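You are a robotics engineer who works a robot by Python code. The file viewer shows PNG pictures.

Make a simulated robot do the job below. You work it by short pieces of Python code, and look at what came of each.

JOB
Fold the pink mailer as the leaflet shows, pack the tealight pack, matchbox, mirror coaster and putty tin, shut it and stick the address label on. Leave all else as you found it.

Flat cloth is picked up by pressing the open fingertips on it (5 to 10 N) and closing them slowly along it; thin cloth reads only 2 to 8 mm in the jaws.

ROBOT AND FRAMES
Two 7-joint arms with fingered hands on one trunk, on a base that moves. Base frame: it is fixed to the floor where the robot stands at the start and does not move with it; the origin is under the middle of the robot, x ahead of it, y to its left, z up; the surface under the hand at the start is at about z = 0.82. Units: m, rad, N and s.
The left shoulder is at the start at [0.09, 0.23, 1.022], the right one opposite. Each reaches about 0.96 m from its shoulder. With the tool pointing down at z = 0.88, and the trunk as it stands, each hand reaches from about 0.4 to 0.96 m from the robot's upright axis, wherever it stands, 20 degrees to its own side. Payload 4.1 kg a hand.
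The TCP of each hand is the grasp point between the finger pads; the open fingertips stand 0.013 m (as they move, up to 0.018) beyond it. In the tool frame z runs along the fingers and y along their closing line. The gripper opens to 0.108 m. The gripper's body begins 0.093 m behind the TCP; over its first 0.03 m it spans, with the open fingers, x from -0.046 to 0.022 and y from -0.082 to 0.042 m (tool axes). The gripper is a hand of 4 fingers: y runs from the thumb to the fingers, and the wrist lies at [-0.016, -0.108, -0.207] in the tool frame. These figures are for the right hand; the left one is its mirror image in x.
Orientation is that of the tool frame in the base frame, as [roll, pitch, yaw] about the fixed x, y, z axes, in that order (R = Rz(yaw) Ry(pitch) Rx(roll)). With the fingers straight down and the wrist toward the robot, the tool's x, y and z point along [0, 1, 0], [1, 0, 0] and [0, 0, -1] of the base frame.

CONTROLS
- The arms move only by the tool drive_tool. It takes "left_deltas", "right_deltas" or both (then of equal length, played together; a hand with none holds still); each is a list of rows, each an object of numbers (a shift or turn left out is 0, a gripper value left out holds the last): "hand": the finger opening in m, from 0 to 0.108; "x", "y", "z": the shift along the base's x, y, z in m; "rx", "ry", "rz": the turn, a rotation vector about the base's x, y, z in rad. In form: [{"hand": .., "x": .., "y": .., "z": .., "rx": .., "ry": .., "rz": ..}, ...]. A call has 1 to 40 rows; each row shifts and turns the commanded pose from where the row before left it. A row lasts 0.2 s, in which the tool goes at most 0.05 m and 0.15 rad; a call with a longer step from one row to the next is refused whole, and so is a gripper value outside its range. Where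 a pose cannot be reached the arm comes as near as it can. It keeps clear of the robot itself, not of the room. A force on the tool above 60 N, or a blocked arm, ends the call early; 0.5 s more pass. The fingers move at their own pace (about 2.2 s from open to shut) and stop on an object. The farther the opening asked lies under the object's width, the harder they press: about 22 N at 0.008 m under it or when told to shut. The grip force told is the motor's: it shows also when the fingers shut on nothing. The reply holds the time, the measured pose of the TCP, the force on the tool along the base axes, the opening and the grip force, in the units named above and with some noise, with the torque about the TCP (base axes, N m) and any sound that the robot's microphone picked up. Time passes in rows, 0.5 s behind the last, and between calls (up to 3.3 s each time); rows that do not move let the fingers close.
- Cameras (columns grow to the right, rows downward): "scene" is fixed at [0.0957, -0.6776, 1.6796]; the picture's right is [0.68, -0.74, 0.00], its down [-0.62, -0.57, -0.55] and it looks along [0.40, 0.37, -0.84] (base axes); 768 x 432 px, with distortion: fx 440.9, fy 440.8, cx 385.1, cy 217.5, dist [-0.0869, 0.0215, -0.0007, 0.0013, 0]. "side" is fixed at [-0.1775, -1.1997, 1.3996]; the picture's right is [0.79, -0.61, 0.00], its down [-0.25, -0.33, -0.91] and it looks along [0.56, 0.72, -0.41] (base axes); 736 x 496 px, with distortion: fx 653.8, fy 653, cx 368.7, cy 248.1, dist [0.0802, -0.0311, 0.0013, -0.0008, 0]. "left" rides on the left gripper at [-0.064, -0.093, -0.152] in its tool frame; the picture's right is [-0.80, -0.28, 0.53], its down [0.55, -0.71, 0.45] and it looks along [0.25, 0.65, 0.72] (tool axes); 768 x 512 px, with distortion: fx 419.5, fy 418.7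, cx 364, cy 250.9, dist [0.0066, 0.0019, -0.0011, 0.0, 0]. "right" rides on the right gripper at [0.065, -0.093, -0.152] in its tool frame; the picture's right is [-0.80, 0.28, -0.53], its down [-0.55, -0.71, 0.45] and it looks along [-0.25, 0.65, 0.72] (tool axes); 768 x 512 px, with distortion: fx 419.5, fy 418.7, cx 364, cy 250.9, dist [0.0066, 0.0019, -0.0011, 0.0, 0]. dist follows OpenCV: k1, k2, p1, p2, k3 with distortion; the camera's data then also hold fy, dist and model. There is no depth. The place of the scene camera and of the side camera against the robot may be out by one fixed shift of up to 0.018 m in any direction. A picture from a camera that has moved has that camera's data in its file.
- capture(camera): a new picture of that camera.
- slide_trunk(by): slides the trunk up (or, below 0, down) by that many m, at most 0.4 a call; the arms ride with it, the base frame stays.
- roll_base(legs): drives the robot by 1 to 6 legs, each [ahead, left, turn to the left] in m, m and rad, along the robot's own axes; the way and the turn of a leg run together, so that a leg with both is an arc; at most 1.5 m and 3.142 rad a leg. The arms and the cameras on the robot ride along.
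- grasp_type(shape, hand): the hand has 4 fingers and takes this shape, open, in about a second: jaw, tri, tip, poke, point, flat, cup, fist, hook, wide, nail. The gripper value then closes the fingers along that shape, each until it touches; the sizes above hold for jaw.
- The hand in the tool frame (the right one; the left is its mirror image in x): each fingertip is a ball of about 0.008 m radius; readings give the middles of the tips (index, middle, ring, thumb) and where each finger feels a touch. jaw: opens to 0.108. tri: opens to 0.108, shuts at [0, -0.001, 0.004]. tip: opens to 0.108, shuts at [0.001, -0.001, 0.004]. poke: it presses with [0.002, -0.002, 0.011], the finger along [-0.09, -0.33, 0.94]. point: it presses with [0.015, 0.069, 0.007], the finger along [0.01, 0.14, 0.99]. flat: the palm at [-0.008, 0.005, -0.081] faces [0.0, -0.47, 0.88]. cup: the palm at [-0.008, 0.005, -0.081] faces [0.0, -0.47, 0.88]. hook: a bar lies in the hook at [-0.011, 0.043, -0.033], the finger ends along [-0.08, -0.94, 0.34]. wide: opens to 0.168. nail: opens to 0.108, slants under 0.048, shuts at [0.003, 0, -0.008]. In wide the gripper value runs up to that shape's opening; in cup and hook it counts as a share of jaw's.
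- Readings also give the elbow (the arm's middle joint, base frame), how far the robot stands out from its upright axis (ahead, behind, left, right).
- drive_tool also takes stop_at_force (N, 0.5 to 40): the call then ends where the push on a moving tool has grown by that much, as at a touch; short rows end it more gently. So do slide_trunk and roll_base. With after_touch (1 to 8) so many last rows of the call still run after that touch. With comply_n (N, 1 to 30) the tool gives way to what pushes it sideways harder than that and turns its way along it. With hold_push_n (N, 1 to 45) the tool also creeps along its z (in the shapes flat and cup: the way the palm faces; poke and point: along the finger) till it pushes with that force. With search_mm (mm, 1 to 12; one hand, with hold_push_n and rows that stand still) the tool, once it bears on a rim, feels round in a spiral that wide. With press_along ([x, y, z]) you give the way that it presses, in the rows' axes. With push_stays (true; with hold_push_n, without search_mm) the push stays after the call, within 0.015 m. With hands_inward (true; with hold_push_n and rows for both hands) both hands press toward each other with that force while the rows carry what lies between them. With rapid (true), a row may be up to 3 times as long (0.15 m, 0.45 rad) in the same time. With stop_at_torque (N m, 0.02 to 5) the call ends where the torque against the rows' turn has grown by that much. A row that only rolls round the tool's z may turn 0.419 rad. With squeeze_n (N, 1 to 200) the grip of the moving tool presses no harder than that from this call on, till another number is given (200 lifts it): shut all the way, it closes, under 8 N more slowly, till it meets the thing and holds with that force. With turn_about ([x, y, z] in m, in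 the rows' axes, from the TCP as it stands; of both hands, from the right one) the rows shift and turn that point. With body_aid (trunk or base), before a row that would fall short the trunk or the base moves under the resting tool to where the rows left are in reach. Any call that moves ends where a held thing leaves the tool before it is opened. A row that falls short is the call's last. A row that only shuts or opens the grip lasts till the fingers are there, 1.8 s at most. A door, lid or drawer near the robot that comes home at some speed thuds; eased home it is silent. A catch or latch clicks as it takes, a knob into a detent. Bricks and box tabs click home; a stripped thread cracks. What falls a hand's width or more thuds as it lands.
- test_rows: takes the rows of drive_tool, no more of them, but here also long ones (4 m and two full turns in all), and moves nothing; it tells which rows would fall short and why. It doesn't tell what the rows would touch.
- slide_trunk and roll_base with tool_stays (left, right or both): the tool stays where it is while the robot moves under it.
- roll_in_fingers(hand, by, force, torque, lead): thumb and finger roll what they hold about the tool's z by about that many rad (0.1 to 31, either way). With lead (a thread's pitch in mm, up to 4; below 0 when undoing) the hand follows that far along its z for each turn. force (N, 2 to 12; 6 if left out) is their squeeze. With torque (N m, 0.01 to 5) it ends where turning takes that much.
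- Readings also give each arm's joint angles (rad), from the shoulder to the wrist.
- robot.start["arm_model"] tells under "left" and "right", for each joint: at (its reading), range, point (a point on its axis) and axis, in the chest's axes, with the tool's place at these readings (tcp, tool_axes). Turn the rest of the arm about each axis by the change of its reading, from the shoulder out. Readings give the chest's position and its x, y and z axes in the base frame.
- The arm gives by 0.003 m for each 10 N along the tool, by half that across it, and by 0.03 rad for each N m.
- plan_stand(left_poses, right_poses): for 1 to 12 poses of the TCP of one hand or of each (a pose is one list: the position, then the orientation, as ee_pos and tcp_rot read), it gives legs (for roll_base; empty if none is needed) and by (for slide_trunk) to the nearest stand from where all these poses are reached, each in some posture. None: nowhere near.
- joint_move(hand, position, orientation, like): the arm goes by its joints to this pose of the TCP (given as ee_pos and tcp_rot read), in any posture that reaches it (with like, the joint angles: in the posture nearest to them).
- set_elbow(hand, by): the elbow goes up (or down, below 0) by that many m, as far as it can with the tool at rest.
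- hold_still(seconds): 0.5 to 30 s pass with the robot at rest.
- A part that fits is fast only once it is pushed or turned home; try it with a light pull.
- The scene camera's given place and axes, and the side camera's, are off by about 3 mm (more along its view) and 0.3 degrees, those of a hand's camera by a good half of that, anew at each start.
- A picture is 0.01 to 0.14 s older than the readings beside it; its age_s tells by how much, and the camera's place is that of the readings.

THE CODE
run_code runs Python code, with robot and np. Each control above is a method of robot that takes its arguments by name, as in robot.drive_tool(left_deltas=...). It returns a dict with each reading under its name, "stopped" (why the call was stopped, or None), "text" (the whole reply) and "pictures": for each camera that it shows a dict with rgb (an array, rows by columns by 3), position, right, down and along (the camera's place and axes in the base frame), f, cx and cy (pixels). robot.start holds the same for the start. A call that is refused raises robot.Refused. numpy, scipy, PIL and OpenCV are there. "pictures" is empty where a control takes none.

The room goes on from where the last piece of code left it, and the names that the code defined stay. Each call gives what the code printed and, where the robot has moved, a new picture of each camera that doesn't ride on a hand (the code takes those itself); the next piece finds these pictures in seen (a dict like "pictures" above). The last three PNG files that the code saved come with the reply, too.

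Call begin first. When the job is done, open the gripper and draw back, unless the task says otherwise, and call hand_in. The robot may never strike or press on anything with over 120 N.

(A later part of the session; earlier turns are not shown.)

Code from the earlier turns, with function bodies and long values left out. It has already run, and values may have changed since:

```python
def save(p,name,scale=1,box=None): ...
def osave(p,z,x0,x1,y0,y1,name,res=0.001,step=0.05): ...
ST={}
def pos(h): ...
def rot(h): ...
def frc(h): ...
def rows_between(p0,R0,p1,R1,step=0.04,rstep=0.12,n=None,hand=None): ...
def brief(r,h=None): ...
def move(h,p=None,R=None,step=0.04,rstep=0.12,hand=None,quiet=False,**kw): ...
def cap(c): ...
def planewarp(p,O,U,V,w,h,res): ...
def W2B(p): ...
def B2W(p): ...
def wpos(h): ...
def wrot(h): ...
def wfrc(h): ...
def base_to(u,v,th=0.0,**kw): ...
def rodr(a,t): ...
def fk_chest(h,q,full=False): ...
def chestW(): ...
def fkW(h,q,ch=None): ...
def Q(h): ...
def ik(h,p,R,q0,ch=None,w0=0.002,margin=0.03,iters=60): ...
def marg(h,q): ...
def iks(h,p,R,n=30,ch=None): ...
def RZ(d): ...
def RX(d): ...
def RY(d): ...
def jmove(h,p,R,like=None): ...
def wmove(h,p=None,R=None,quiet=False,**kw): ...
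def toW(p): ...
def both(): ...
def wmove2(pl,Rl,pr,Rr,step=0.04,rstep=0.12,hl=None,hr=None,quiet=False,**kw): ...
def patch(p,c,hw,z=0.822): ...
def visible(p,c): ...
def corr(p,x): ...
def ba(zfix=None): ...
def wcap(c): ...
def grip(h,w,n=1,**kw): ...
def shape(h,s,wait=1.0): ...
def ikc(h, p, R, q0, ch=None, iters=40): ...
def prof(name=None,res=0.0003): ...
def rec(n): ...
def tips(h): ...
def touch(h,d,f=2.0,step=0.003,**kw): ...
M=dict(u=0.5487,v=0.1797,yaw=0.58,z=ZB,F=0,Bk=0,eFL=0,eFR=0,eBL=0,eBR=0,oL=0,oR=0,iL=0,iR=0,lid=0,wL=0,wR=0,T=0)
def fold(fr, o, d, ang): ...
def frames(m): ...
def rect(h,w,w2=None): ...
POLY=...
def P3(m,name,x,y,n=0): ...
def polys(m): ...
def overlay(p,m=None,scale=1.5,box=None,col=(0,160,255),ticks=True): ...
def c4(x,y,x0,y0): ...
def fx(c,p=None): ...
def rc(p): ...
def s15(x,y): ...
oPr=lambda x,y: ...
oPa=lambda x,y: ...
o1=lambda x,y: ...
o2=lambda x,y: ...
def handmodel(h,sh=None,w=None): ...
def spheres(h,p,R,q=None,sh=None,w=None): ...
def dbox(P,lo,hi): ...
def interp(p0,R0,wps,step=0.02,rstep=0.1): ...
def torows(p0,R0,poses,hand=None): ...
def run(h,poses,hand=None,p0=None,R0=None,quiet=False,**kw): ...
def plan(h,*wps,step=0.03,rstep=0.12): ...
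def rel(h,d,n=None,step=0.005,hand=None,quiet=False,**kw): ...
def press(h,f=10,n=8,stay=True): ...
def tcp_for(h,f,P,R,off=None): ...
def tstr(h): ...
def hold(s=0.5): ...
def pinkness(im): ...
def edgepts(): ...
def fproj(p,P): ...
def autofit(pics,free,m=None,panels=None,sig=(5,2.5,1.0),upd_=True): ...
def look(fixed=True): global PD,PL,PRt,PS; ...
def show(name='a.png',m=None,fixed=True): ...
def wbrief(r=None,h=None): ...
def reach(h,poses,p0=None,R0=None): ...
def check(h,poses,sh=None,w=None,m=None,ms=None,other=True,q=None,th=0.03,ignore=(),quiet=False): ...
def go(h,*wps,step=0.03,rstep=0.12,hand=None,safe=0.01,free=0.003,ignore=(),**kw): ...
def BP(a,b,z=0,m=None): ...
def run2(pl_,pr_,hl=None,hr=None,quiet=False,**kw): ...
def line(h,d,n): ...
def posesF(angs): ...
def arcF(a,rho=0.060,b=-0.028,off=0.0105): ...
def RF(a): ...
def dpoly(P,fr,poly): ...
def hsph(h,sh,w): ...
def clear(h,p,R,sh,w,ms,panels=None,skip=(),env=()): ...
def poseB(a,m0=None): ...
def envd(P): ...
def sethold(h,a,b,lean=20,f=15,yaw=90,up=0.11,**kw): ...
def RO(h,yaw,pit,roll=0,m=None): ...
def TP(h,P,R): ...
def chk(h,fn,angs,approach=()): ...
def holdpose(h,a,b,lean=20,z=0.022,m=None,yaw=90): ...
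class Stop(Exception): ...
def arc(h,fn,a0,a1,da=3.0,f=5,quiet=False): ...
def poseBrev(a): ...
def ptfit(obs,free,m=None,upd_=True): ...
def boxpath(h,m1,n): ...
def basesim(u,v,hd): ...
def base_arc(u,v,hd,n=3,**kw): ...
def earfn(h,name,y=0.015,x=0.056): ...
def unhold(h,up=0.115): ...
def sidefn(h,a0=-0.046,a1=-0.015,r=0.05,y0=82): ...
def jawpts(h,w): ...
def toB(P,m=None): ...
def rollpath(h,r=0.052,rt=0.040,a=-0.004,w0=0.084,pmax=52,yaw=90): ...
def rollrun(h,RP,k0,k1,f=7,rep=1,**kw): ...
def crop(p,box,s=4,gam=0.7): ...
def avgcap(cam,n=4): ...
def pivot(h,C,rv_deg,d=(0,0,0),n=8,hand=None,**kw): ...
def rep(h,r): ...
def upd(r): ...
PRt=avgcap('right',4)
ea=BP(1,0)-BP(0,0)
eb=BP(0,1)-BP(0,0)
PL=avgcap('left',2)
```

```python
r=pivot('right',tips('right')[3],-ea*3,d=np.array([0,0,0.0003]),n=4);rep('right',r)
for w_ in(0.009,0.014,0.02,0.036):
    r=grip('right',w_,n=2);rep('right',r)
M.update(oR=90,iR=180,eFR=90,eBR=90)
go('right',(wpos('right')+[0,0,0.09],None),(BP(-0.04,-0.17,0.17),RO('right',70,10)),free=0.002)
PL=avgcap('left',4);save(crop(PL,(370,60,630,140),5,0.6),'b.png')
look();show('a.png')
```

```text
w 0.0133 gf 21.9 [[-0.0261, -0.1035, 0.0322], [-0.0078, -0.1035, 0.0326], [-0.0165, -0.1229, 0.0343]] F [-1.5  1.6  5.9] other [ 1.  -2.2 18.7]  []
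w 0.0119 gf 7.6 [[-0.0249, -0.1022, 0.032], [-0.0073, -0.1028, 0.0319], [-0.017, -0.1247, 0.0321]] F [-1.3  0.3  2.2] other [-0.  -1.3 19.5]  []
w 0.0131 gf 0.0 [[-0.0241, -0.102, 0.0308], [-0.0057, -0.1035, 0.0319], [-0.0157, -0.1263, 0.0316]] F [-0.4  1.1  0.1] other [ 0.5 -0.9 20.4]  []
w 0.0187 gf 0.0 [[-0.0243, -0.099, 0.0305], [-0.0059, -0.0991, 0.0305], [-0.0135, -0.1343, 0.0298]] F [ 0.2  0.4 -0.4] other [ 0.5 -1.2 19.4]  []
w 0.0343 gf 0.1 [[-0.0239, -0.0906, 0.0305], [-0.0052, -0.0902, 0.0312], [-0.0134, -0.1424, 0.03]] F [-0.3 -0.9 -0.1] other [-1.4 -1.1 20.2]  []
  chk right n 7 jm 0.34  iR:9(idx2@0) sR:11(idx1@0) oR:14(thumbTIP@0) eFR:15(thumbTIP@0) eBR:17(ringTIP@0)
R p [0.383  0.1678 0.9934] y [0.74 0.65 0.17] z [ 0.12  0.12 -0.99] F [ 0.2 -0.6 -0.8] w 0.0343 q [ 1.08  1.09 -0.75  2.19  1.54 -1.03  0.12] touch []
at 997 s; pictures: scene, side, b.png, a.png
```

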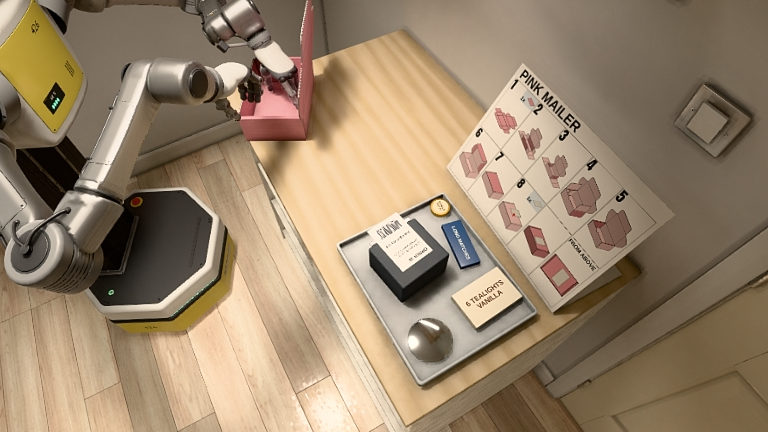

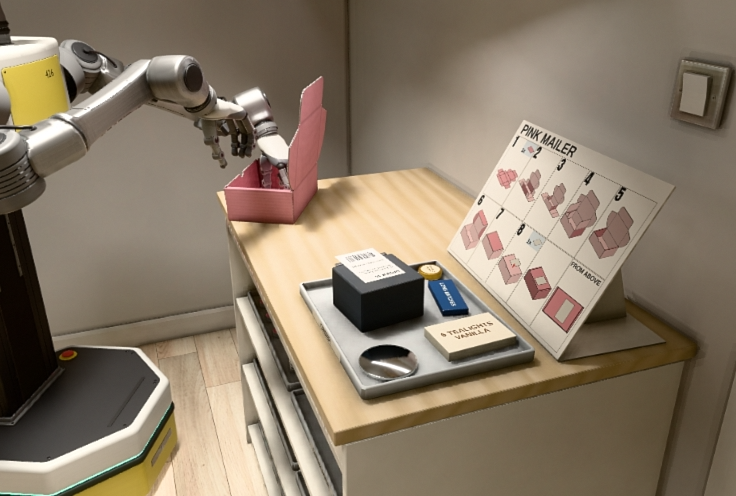

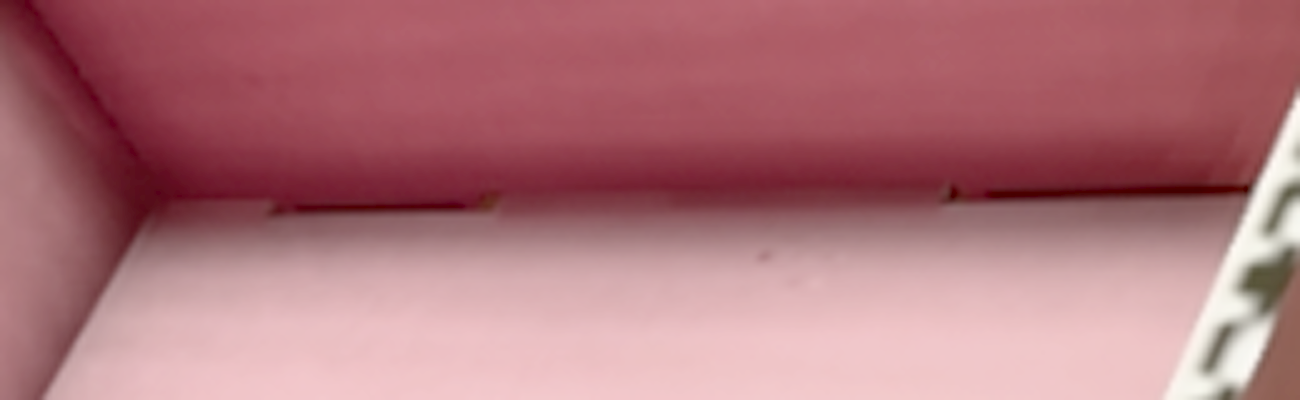

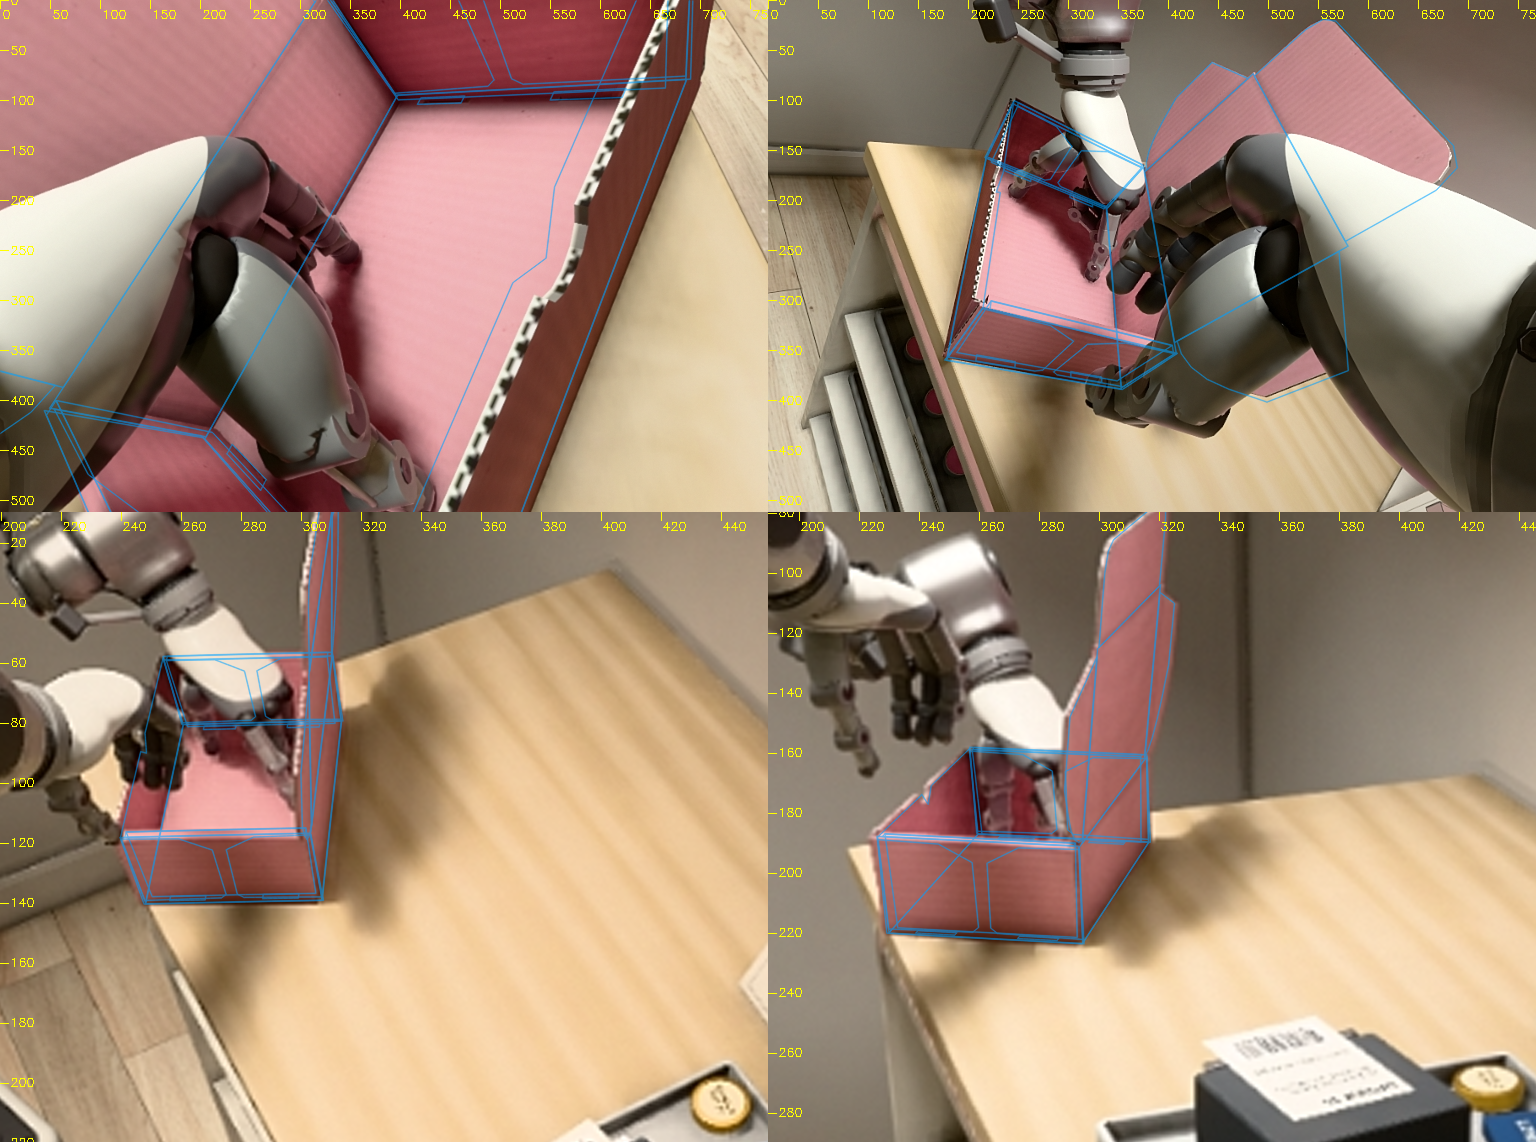

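```python
unhold('left',up=0.125)
shape('left','jaw',0);grip('left',0.04)
look();autofit([PL,PRt,PS,PD],['u','v','yaw','F','Bk','lid'],panels=['F','Bk','lid','oR','oL','T','wL','wR'],sig=(1.5,1.0))
ea=BP(1,0)-BP(0,0);eb=BP(0,1)-BP(0,0)
R=RO('left',90,10)
go('left',(BP(-0.014,0.114,0.13),R))
go('left',(BP(-0.014,0.1145,0.036),R),step=0.015)
r=grip('left',0.02);r=grip('left',0.0,n=3);rep('left',r)
go('right',(BP(-0.02,-0.06,0.13),RO('right',60,0)))
PRt=avgcap('right',3);save(PRt['rgb'],'a.png')
```

```text
chk left n 4 jm 0.42  Bk:25(idxTIP@0) F:25(thumb1@0) lid:25(idxTIP@1) iL:25(thumbTIP@1) sL:28(thumb2@1)
L p [0.5172 0.3296 0.946 ] y [ 0.4  -0.92  0.  ] z [-0.   -0.01 -1.  ] F [-0.4  0.2  0.6] w 0.1032 q [ 1.    0.83 -0.72  2.11  1.08 -1.41  0.58] touch []
fit {'u': 0.4999, 'v': 0.2986, 'yaw': -28.9, 'F': 86.0, 'Bk': 89.9, 'lid': -7.7} score 58.1
  chk left n 8 jm 0.44  
L p [0.5416 0.4028 0.9544] y [-0.48 -0.86  0.18] z [-0.09 -0.16 -0.98] F [-0.   0.4  0.2] w 0.0411 q [ 0.94  0.93 -0.46  1.77  1.91 -1.45 -0.7 ] touch []
  chk left n 7 jm 0.57  iL:7(idx0@6) sL:10(idx0@6) oL:13(thumbTIP@2) eFL:14(thumbTIP@3) eBL:20(thumbTIP@4) table:23(thumbTIP@6) base:29(idxTIP@6)
L p [0.5436 0.4064 0.8579] y [-0.47 -0.87  0.17] z [-0.08 -0.15 -0.99] F [0.4 1.  0.7] w 0.0411 q [ 0.8   0.88 -0.52  1.75  1.8  -1.38 -0.8 ] touch []
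w 0.0053 gf 21.5 [[-0.0214, 0.1055, 0.0335], [-0.0032, 0.105, 0.0333], [-0.014, 0.1254, 0.0303]] F [-0.2  1.  -0.1] other [-0.6  0.9  0.5]  []
  chk right n 4 jm 0.35  
R p [0.4526 0.2568 0.9553] y [ 0.86  0.52 -0.  ] z [-0.  0. -1.] F [0.4 0.3 0.5] w 0.0345 q [ 1.25  0.76 -0.98  2.06  1.21 -1.23  0.53] touch []
at 1014 s; pictures: scene, side, a.png
```

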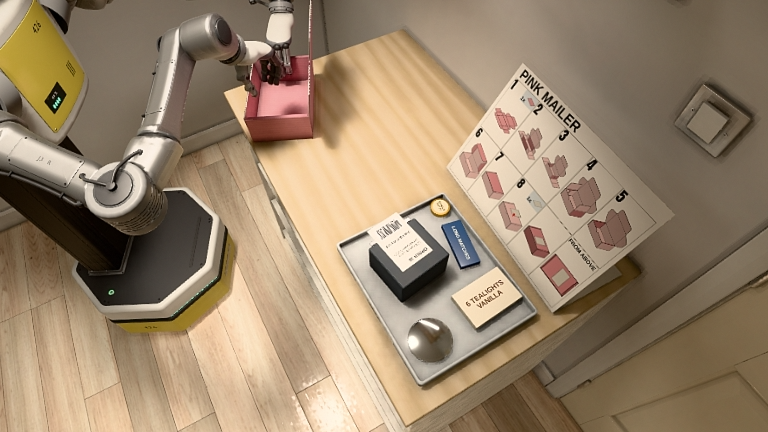

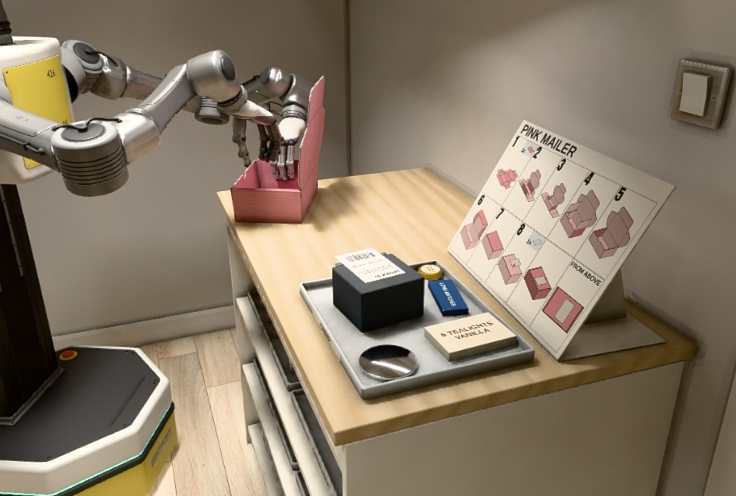

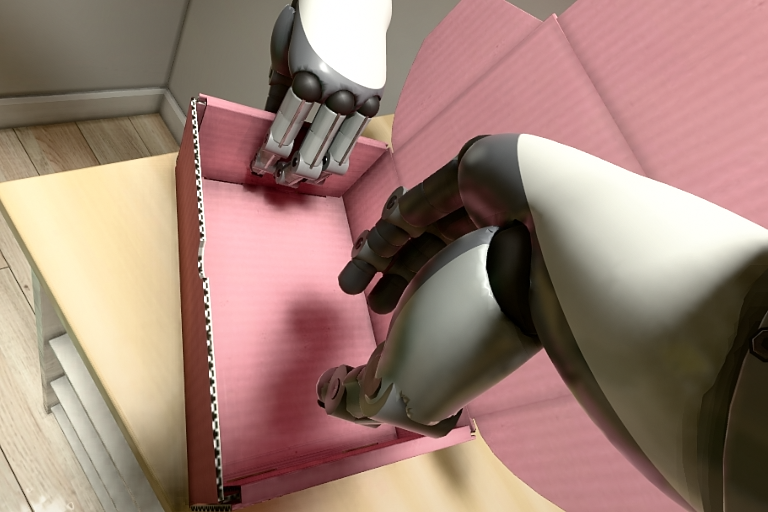

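```python
look();autofit([PL,PRt,PS,PD],['u','v','yaw'],m=dict(M,yaw=-24,u=0.508),panels=['F','Bk','lid','oR','oL','T','wL','wR'],sig=(4,2,1.0))
ea=BP(1,0)-BP(0,0);eb=BP(0,1)-BP(0,0)
for k in range(3):
    F=wfrc('left');dz=np.clip((F[2]-4.0)*0.0002,-0.001,0.001)
    r=pivot('left',tips('left')[3],ea*3.5,d=np.array([0,0,dz]),n=4);rep('left',r)
look();show('a.png')
```

```text
fit {'u': 0.5079, 'v': 0.2951, 'yaw': -24.8} score 54.3
w 0.0047 gf 21.9 [[-0.0226, 0.1071, 0.0322], [-0.0045, 0.1054, 0.0318], [-0.0138, 0.1265, 0.0301]] F [-0.2 -1.   2.3] other [0.2 0.2 0.2]  []
w 0.0051 gf 22.8 [[-0.0228, 0.1069, 0.0315], [-0.004, 0.1067, 0.0318], [-0.014, 0.1265, 0.0305]] F [ 0.7 -1.   2.6] other [-0.1  0.4 -0.6]  []
w 0.0054 gf 22.2 [[-0.0234, 0.1078, 0.0319], [-0.0044, 0.1057, 0.0323], [-0.0145, 0.1259, 0.0325]] F [-0.1 -0.5  4.4] other [ 0.6 -0.  -0.6]  []
at 1020 s; pictures: scene, side, a.png
```

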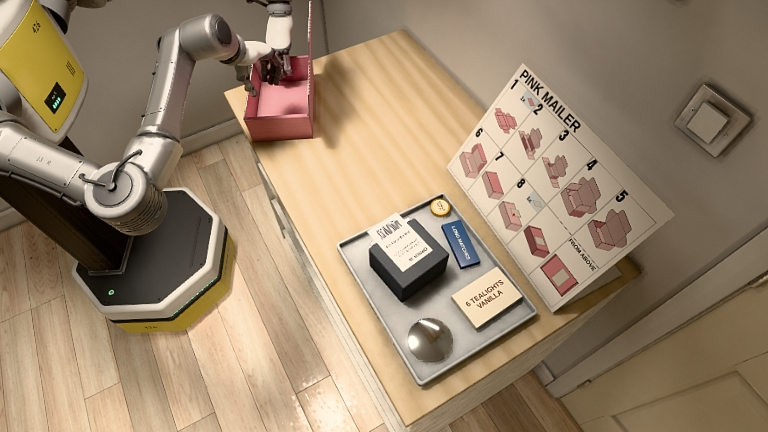

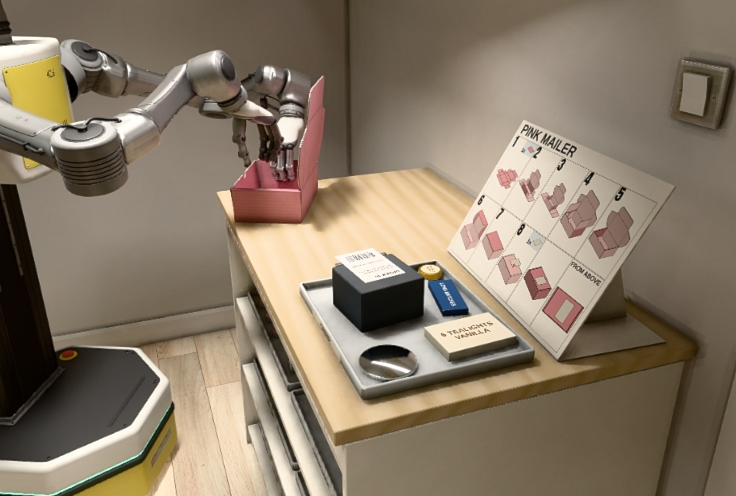

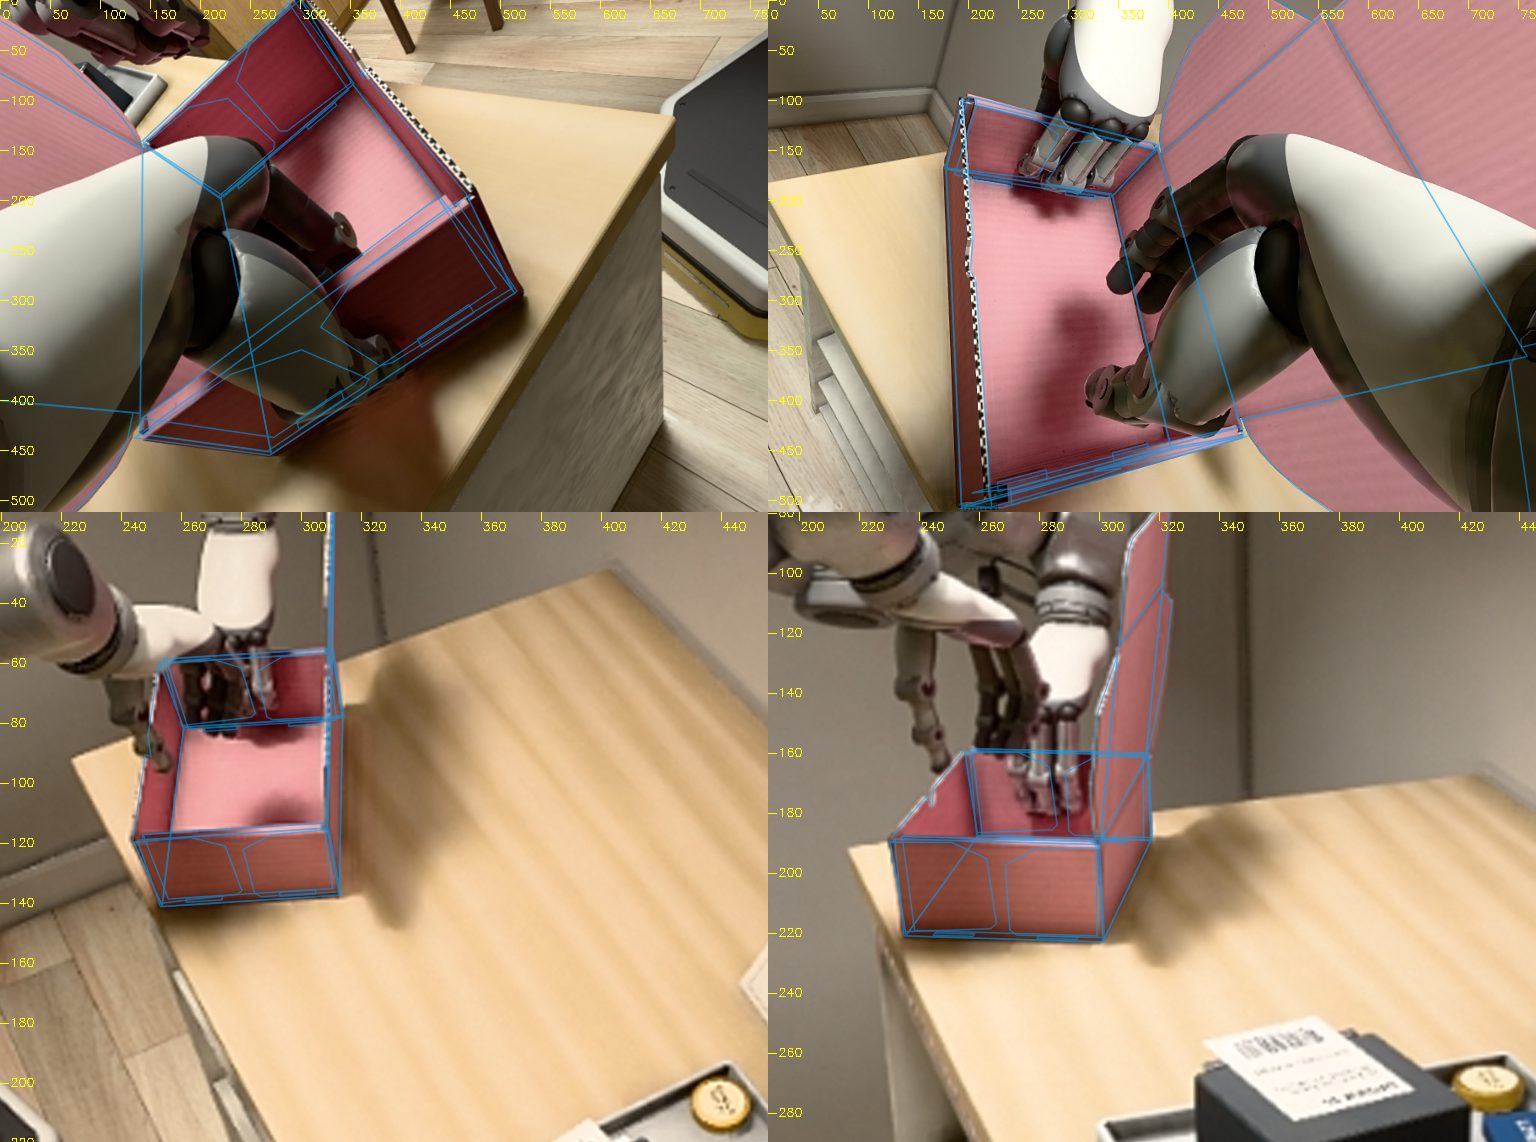

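```python
go('right',(wpos('right')+[0,0,0.06],None),(np.array([0.36,-0.02,1.10]),RO('right',70,10)))
r=rel('left',[0,0,0.0015],quiet=True);rep('left',r)
```

```text
  chk right n 13 jm 0.47  
R p [ 0.3589 -0.0197  1.0994] y [0.69 0.7  0.18] z [ 0.13  0.13 -0.98] F [-0.2 -0.4 -0.1] w 0.0345 q [ 1.12  1.24 -0.48  1.7   2.03 -1.38 -0.45] touch []
w 0.0053 gf 21.9 [[-0.0222, 0.1075, 0.0311], [-0.0044, 0.1059, 0.0325], [-0.0131, 0.1267, 0.0329]] F [ 0.3 -0.2  0. ] other [0.8 0.6 0.4]  []
at 1025 s; pictures: scene, side
```

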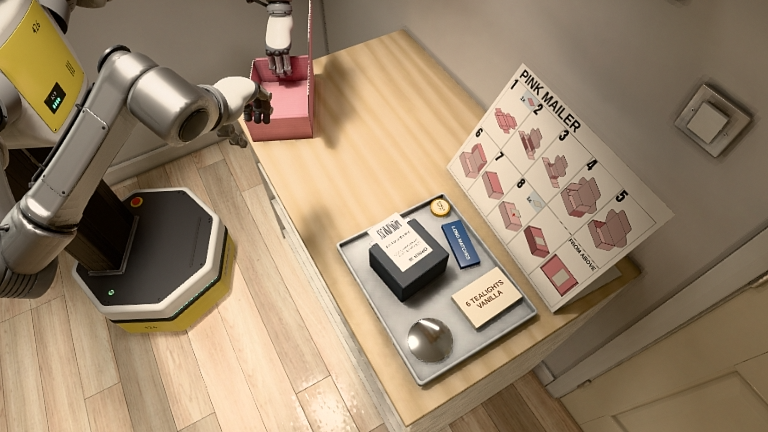

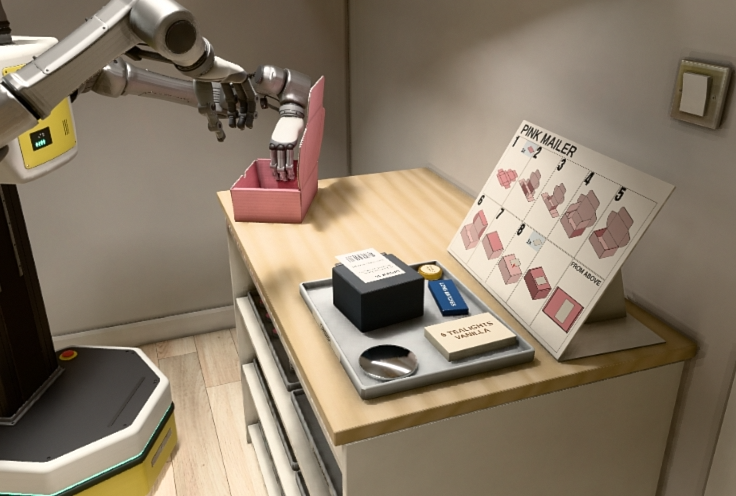

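```python
ps=boxpath('left',(0.55,0.20,0),30)
check('left',ps,ignore=tuple(POLY));assert reach('left',ps)
r=run('left',ps,stop_at_force=6)
M.update(u=0.55,v=0.20,yaw=0)
look();autofit([PL,PRt,PS,PD],['u','v','yaw'],panels=['F','Bk','lid','oR','oL','T','wL','wR'],sig=(5,2.5,1.0));show('a.png')
```

```text
chk left n 30 jm 0.57  table:26(midTIP@2)
L p [0.536  0.3155 0.8569] y [-0.07 -1.   -0.02] z [-0.02  0.02 -1.  ] F [ 0.3 -0.1  0.3] w 0.0058 q [ 0.93  0.74 -0.72  1.84  1.32 -1.29 -0.12] touch [0, 1, 2, 3]
fit {'u': 0.5477, 'v': 0.2009, 'yaw': -1.1} score 81.8
at 1032 s; pictures: scene, side, a.png
```

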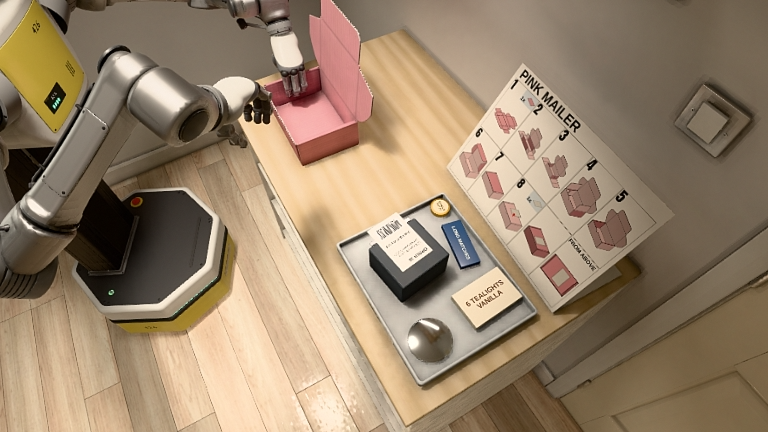

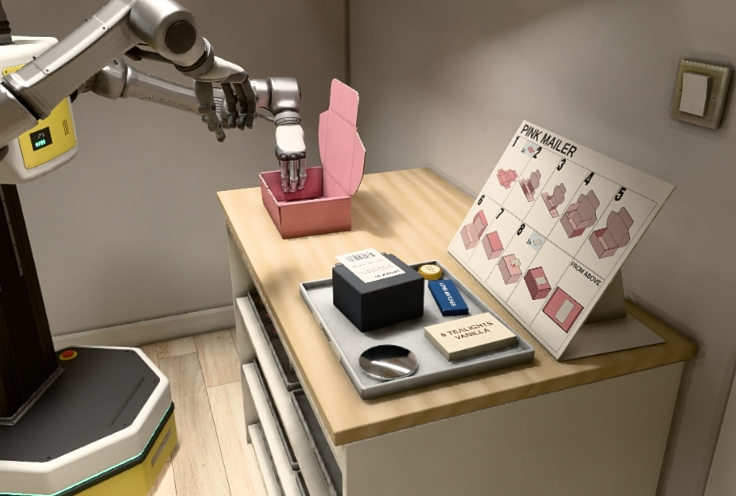

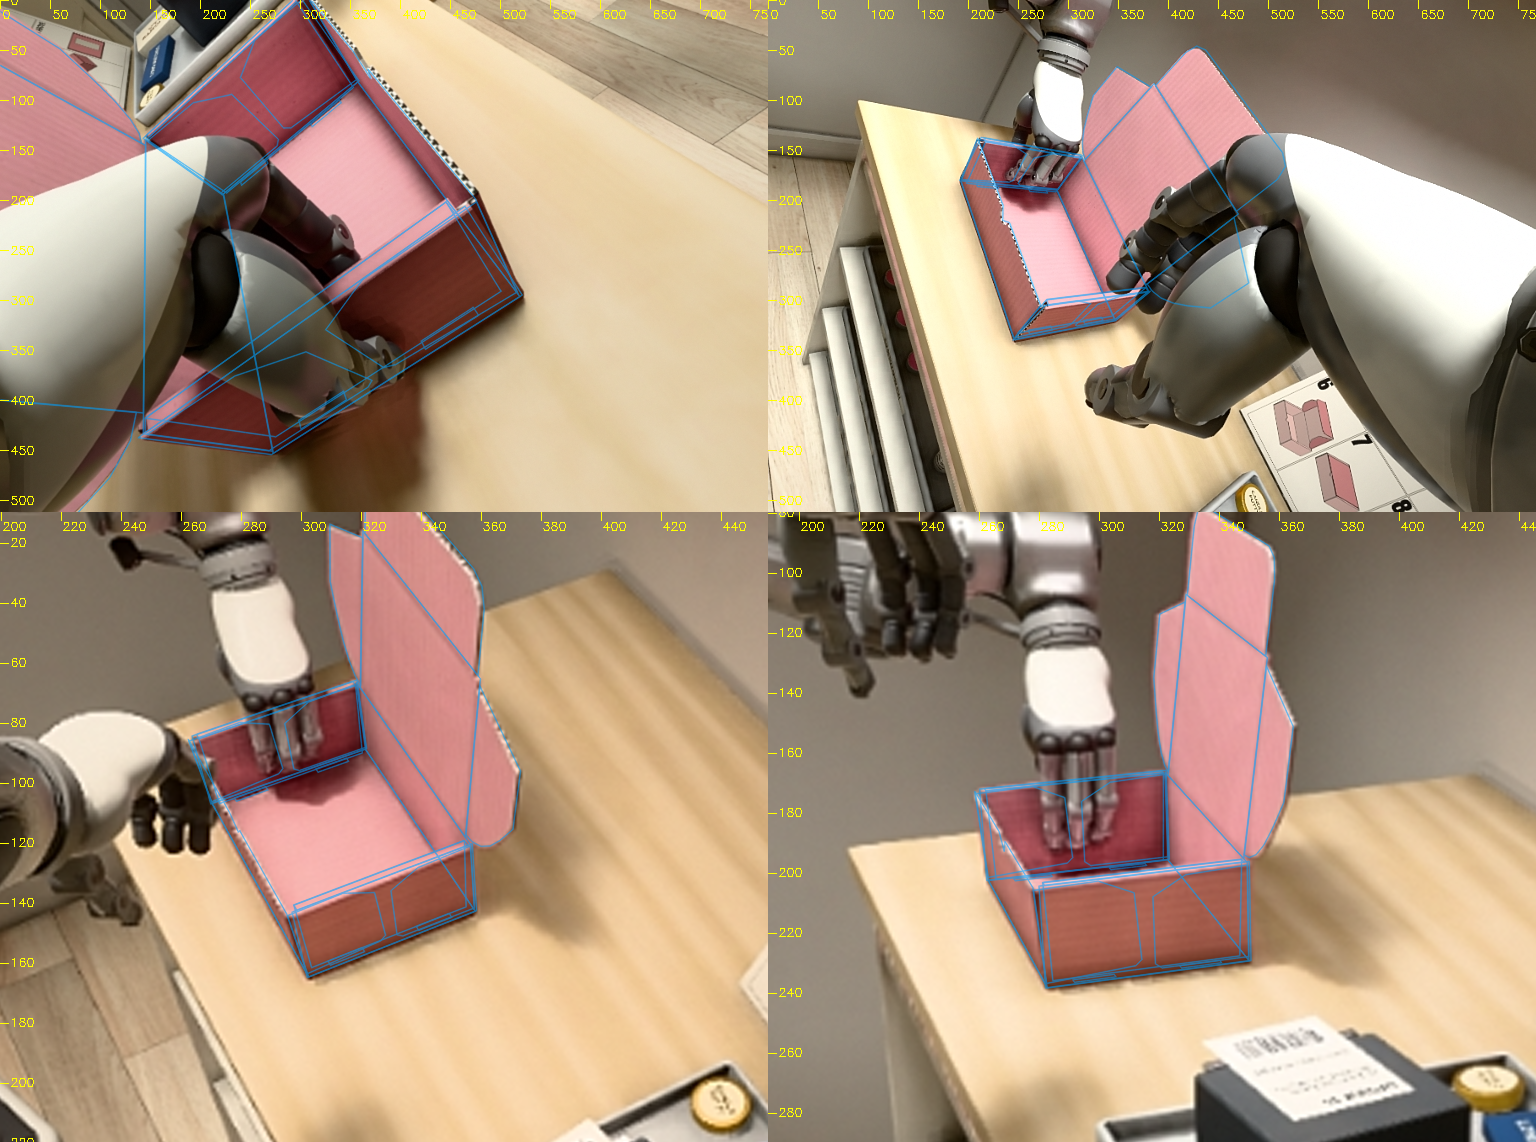

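```python
ea=BP(1,0)-BP(0,0);eb=BP(0,1)-BP(0,0)
r=pivot('left',tips('left')[3],ea*3,d=np.array([0,0,-0.0015]),n=4);rep('left',r)
for w_ in(0.003,0.007,0.012,0.02,0.04):
    r=grip('left',w_,n=2);rep('left',r)
go('left',(wpos('left')+[0,0,0.10],None),(np.array([0.40,0.50,1.08]),RO('left',50,10)),free=0.002)
PRt=avgcap('right',4);save(crop(PRt,(180,120,340,220),8,0.6),'a.png')
basesim(-0.04,0.05,0)
```

```text
w 0.0063 gf 21.9 [[-0.0212, 0.1062, 0.0312], [-0.0029, 0.1052, 0.0311], [-0.0123, 0.1252, 0.0332]] F [-1.2 -0.7  2. ] other [ 0.5 -0.5  0.1]  []
w 0.0062 gf 8.4 [[-0.0208, 0.1042, 0.0305], [-0.0044, 0.1046, 0.0304], [-0.0117, 0.1266, 0.0322]] F [-0.  -0.9  2.6] other [-0.5  0.3 -0.7]  []
w 0.0074 gf 0.1 [[-0.0227, 0.1077, 0.0291], [-0.0052, 0.1059, 0.0286], [-0.0139, 0.1294, 0.0319]] F [ 0.3 -0.8  0.2] other [ 0.5  0.4 -0.5]  []
w 0.0124 gf 0.1 [[-0.0239, 0.1033, 0.0292], [-0.0059, 0.1021, 0.0292], [-0.0133, 0.1306, 0.0315]] F [-0.1  0.2 -0.3] other [-0.6 -0.2  0.6]  []
w 0.0187 gf 0.0 [[-0.0237, 0.0993, 0.029], [-0.0046, 0.0991, 0.0282], [-0.0119, 0.1335, 0.0328]] F [-0.1  0.5 -0.3] other [ 0.   0.9 -0.6]  []
w 0.0386 gf 0.1 [[-0.024, 0.0882, 0.0269], [-0.0053, 0.0877, 0.0276], [-0.0116, 0.1439, 0.0327]] F [-1.4 -0.   0.5] other [-0.5  0.2  0.1]  []
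  chk left n 13 jm 0.00 IKFAIL[10, 11, 12] iL:11(idxTIP@0) sL:14(idxTIP@1) oL:15(thumbTIP@0) eFL:17(thumbTIP@0) eBL:21(ringTIP@0)
  REACH: left hand would fall short: row 11, 12, 13 (row 11: joint 4 at its end (1 is at the shoulder); short by 0.018 m and 0.052 rad; another posture of the arm reaches the last pose; with body_aid the robot looks for a place from which the rows are in reach)
Traceback (most recent call last):
  File "code114", line 5, in <module>
    go('left',(wpos('left')+[0,0,0.10],None),(np.array([0.40,0.50,1.08]),RO('left',50,10)),free=0.002)
    ~~^^^^^^^^^^^^^^^^^^^^^^^^^^^^^^^^^^^^^^^^^^^^^^^^^^^^^^^^^^^^^^^^^^^^^^^^^^^^^^^^^^^^^^^^^^^^^^^^
  File "code31", line 33, in go
    if bad: raise Exception('refused '+str(bad))
            ^^^^^^^^^^^^^^^^^^^^^^^^^^^^^^^^^^^^
Exception: refused ['reach']
at 1041 s; pictures: scene, side
```

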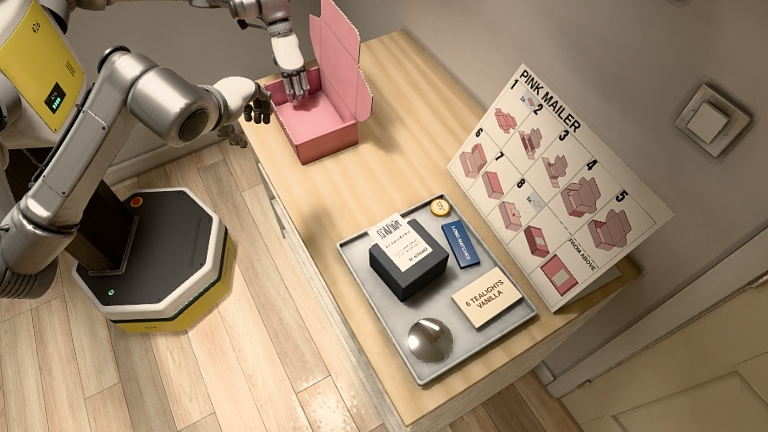

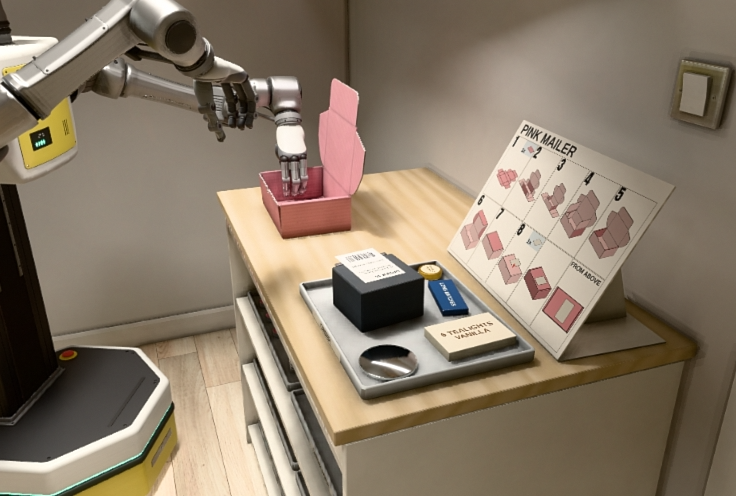

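```python
go('left',(wpos('left')+[0,0,0.10],None),(np.array([0.53,0.60,1.08]),RO('left',85,10)),free=0.002)
PRt=avgcap('right',4);save(crop(PRt,(180,120,340,220),8,0.6),'a.png')
basesim(-0.04,0.05,0)
```

```text
chk left n 15 jm 0.42  iL:11(idxTIP@0) sL:14(idxTIP@1) oL:15(thumbTIP@0) eFL:17(thumbTIP@0) eBL:21(ringTIP@0)
L p [0.5317 0.5997 1.0766] y [ 0.06 -0.98  0.18] z [ 0.01 -0.18 -0.98] F [-0.1 -0.1  0.1] w 0.0389 q [ 0.53  1.42  0.1   2.06  2.03 -1.35 -0.27] touch []
left {'wall': (0.066, 'upper', 0.0), 'box': (0.129, 'ringTIP', 0.86)}
right {'disp': (0.179, 'thumbTIP', 1.0), 'box': (0.196, 'ringTIP', 0.43)}
at 1045 s; pictures: scene, side, a.png
```

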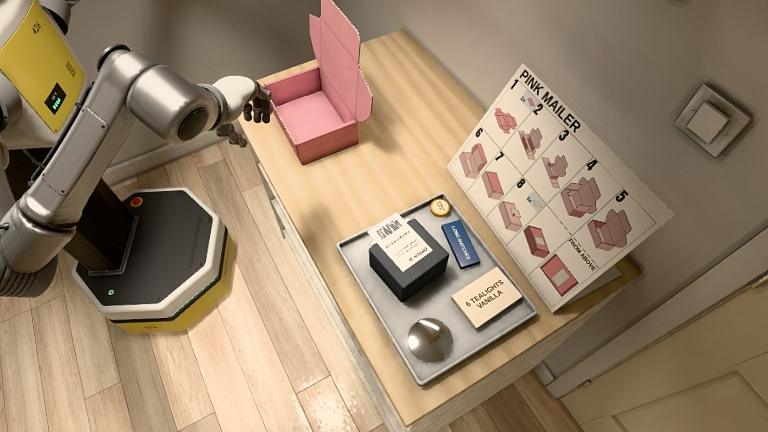

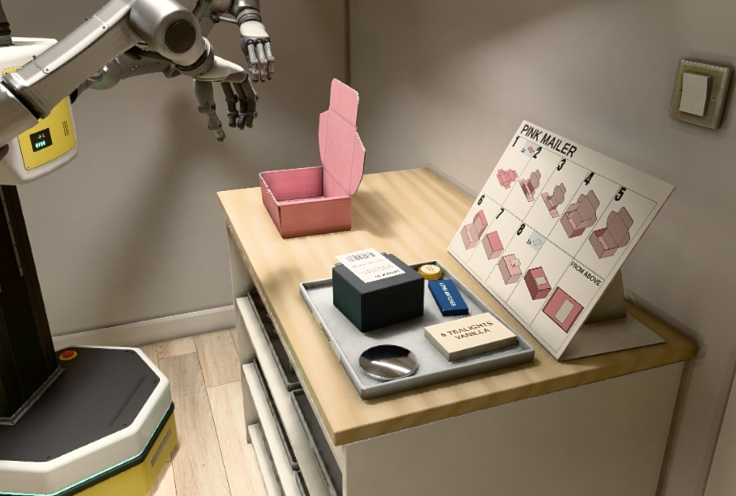

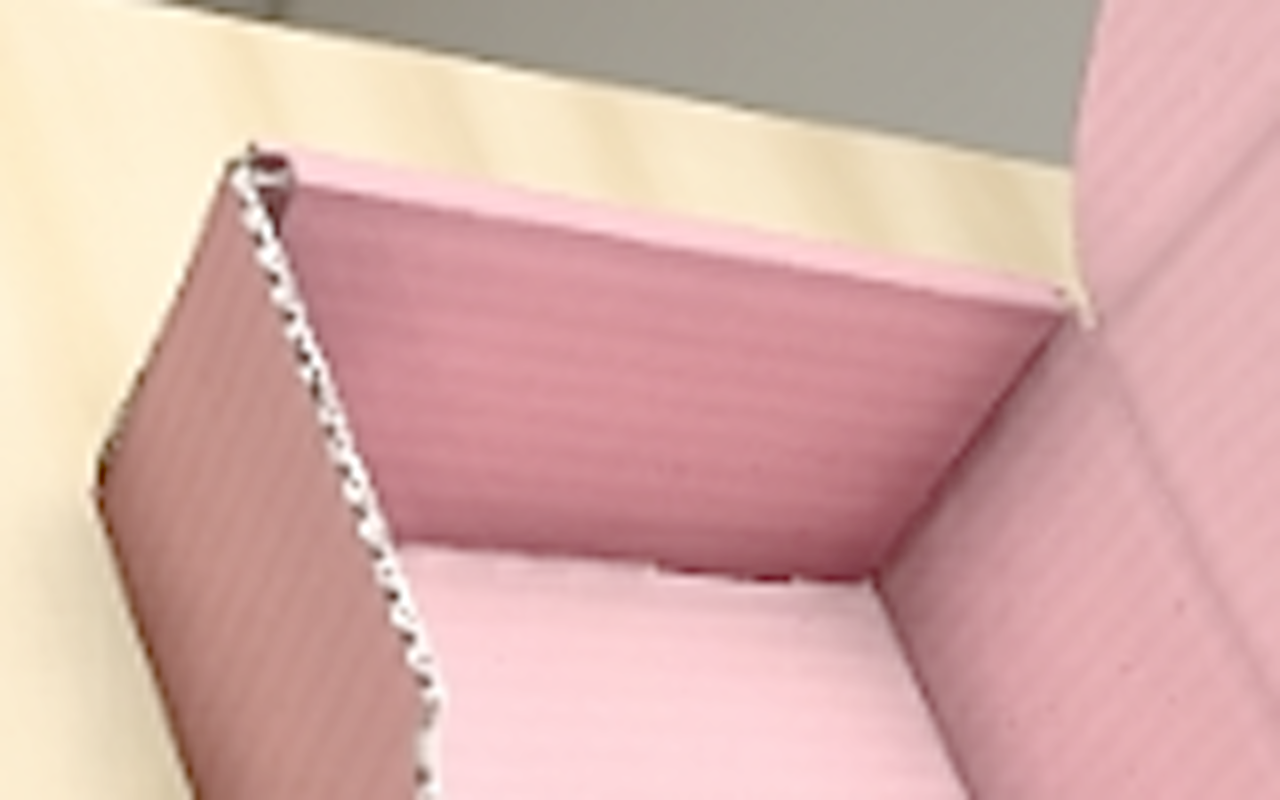

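```python
r=base_arc(-0.04,0.05,0,n=3)
print(wpos('left'),wpos('right'),Q('left'),Q('right'))
look();autofit([PL,PRt,PS,PD],['u','v','yaw'],panels=['F','Bk','lid','oR','oL','T','wL','wR'],sig=(2.5,1.0));show('a.png')
```

```text
base [-0.0389  0.0534  0.    ] -0.4600578851601768 None
[0.4852 0.3994 1.0772] [ 0.5936 -0.2318  1.0995] [ 0.534  1.424  0.098  2.059  2.026 -1.351 -0.265] [ 1.134  1.237 -0.49   1.698  2.032 -1.382 -0.452]
fit {'u': 0.5485, 'v': 0.2026, 'yaw': -1.4} score 98.8
at 1048 s; pictures: scene, side, a.png
```

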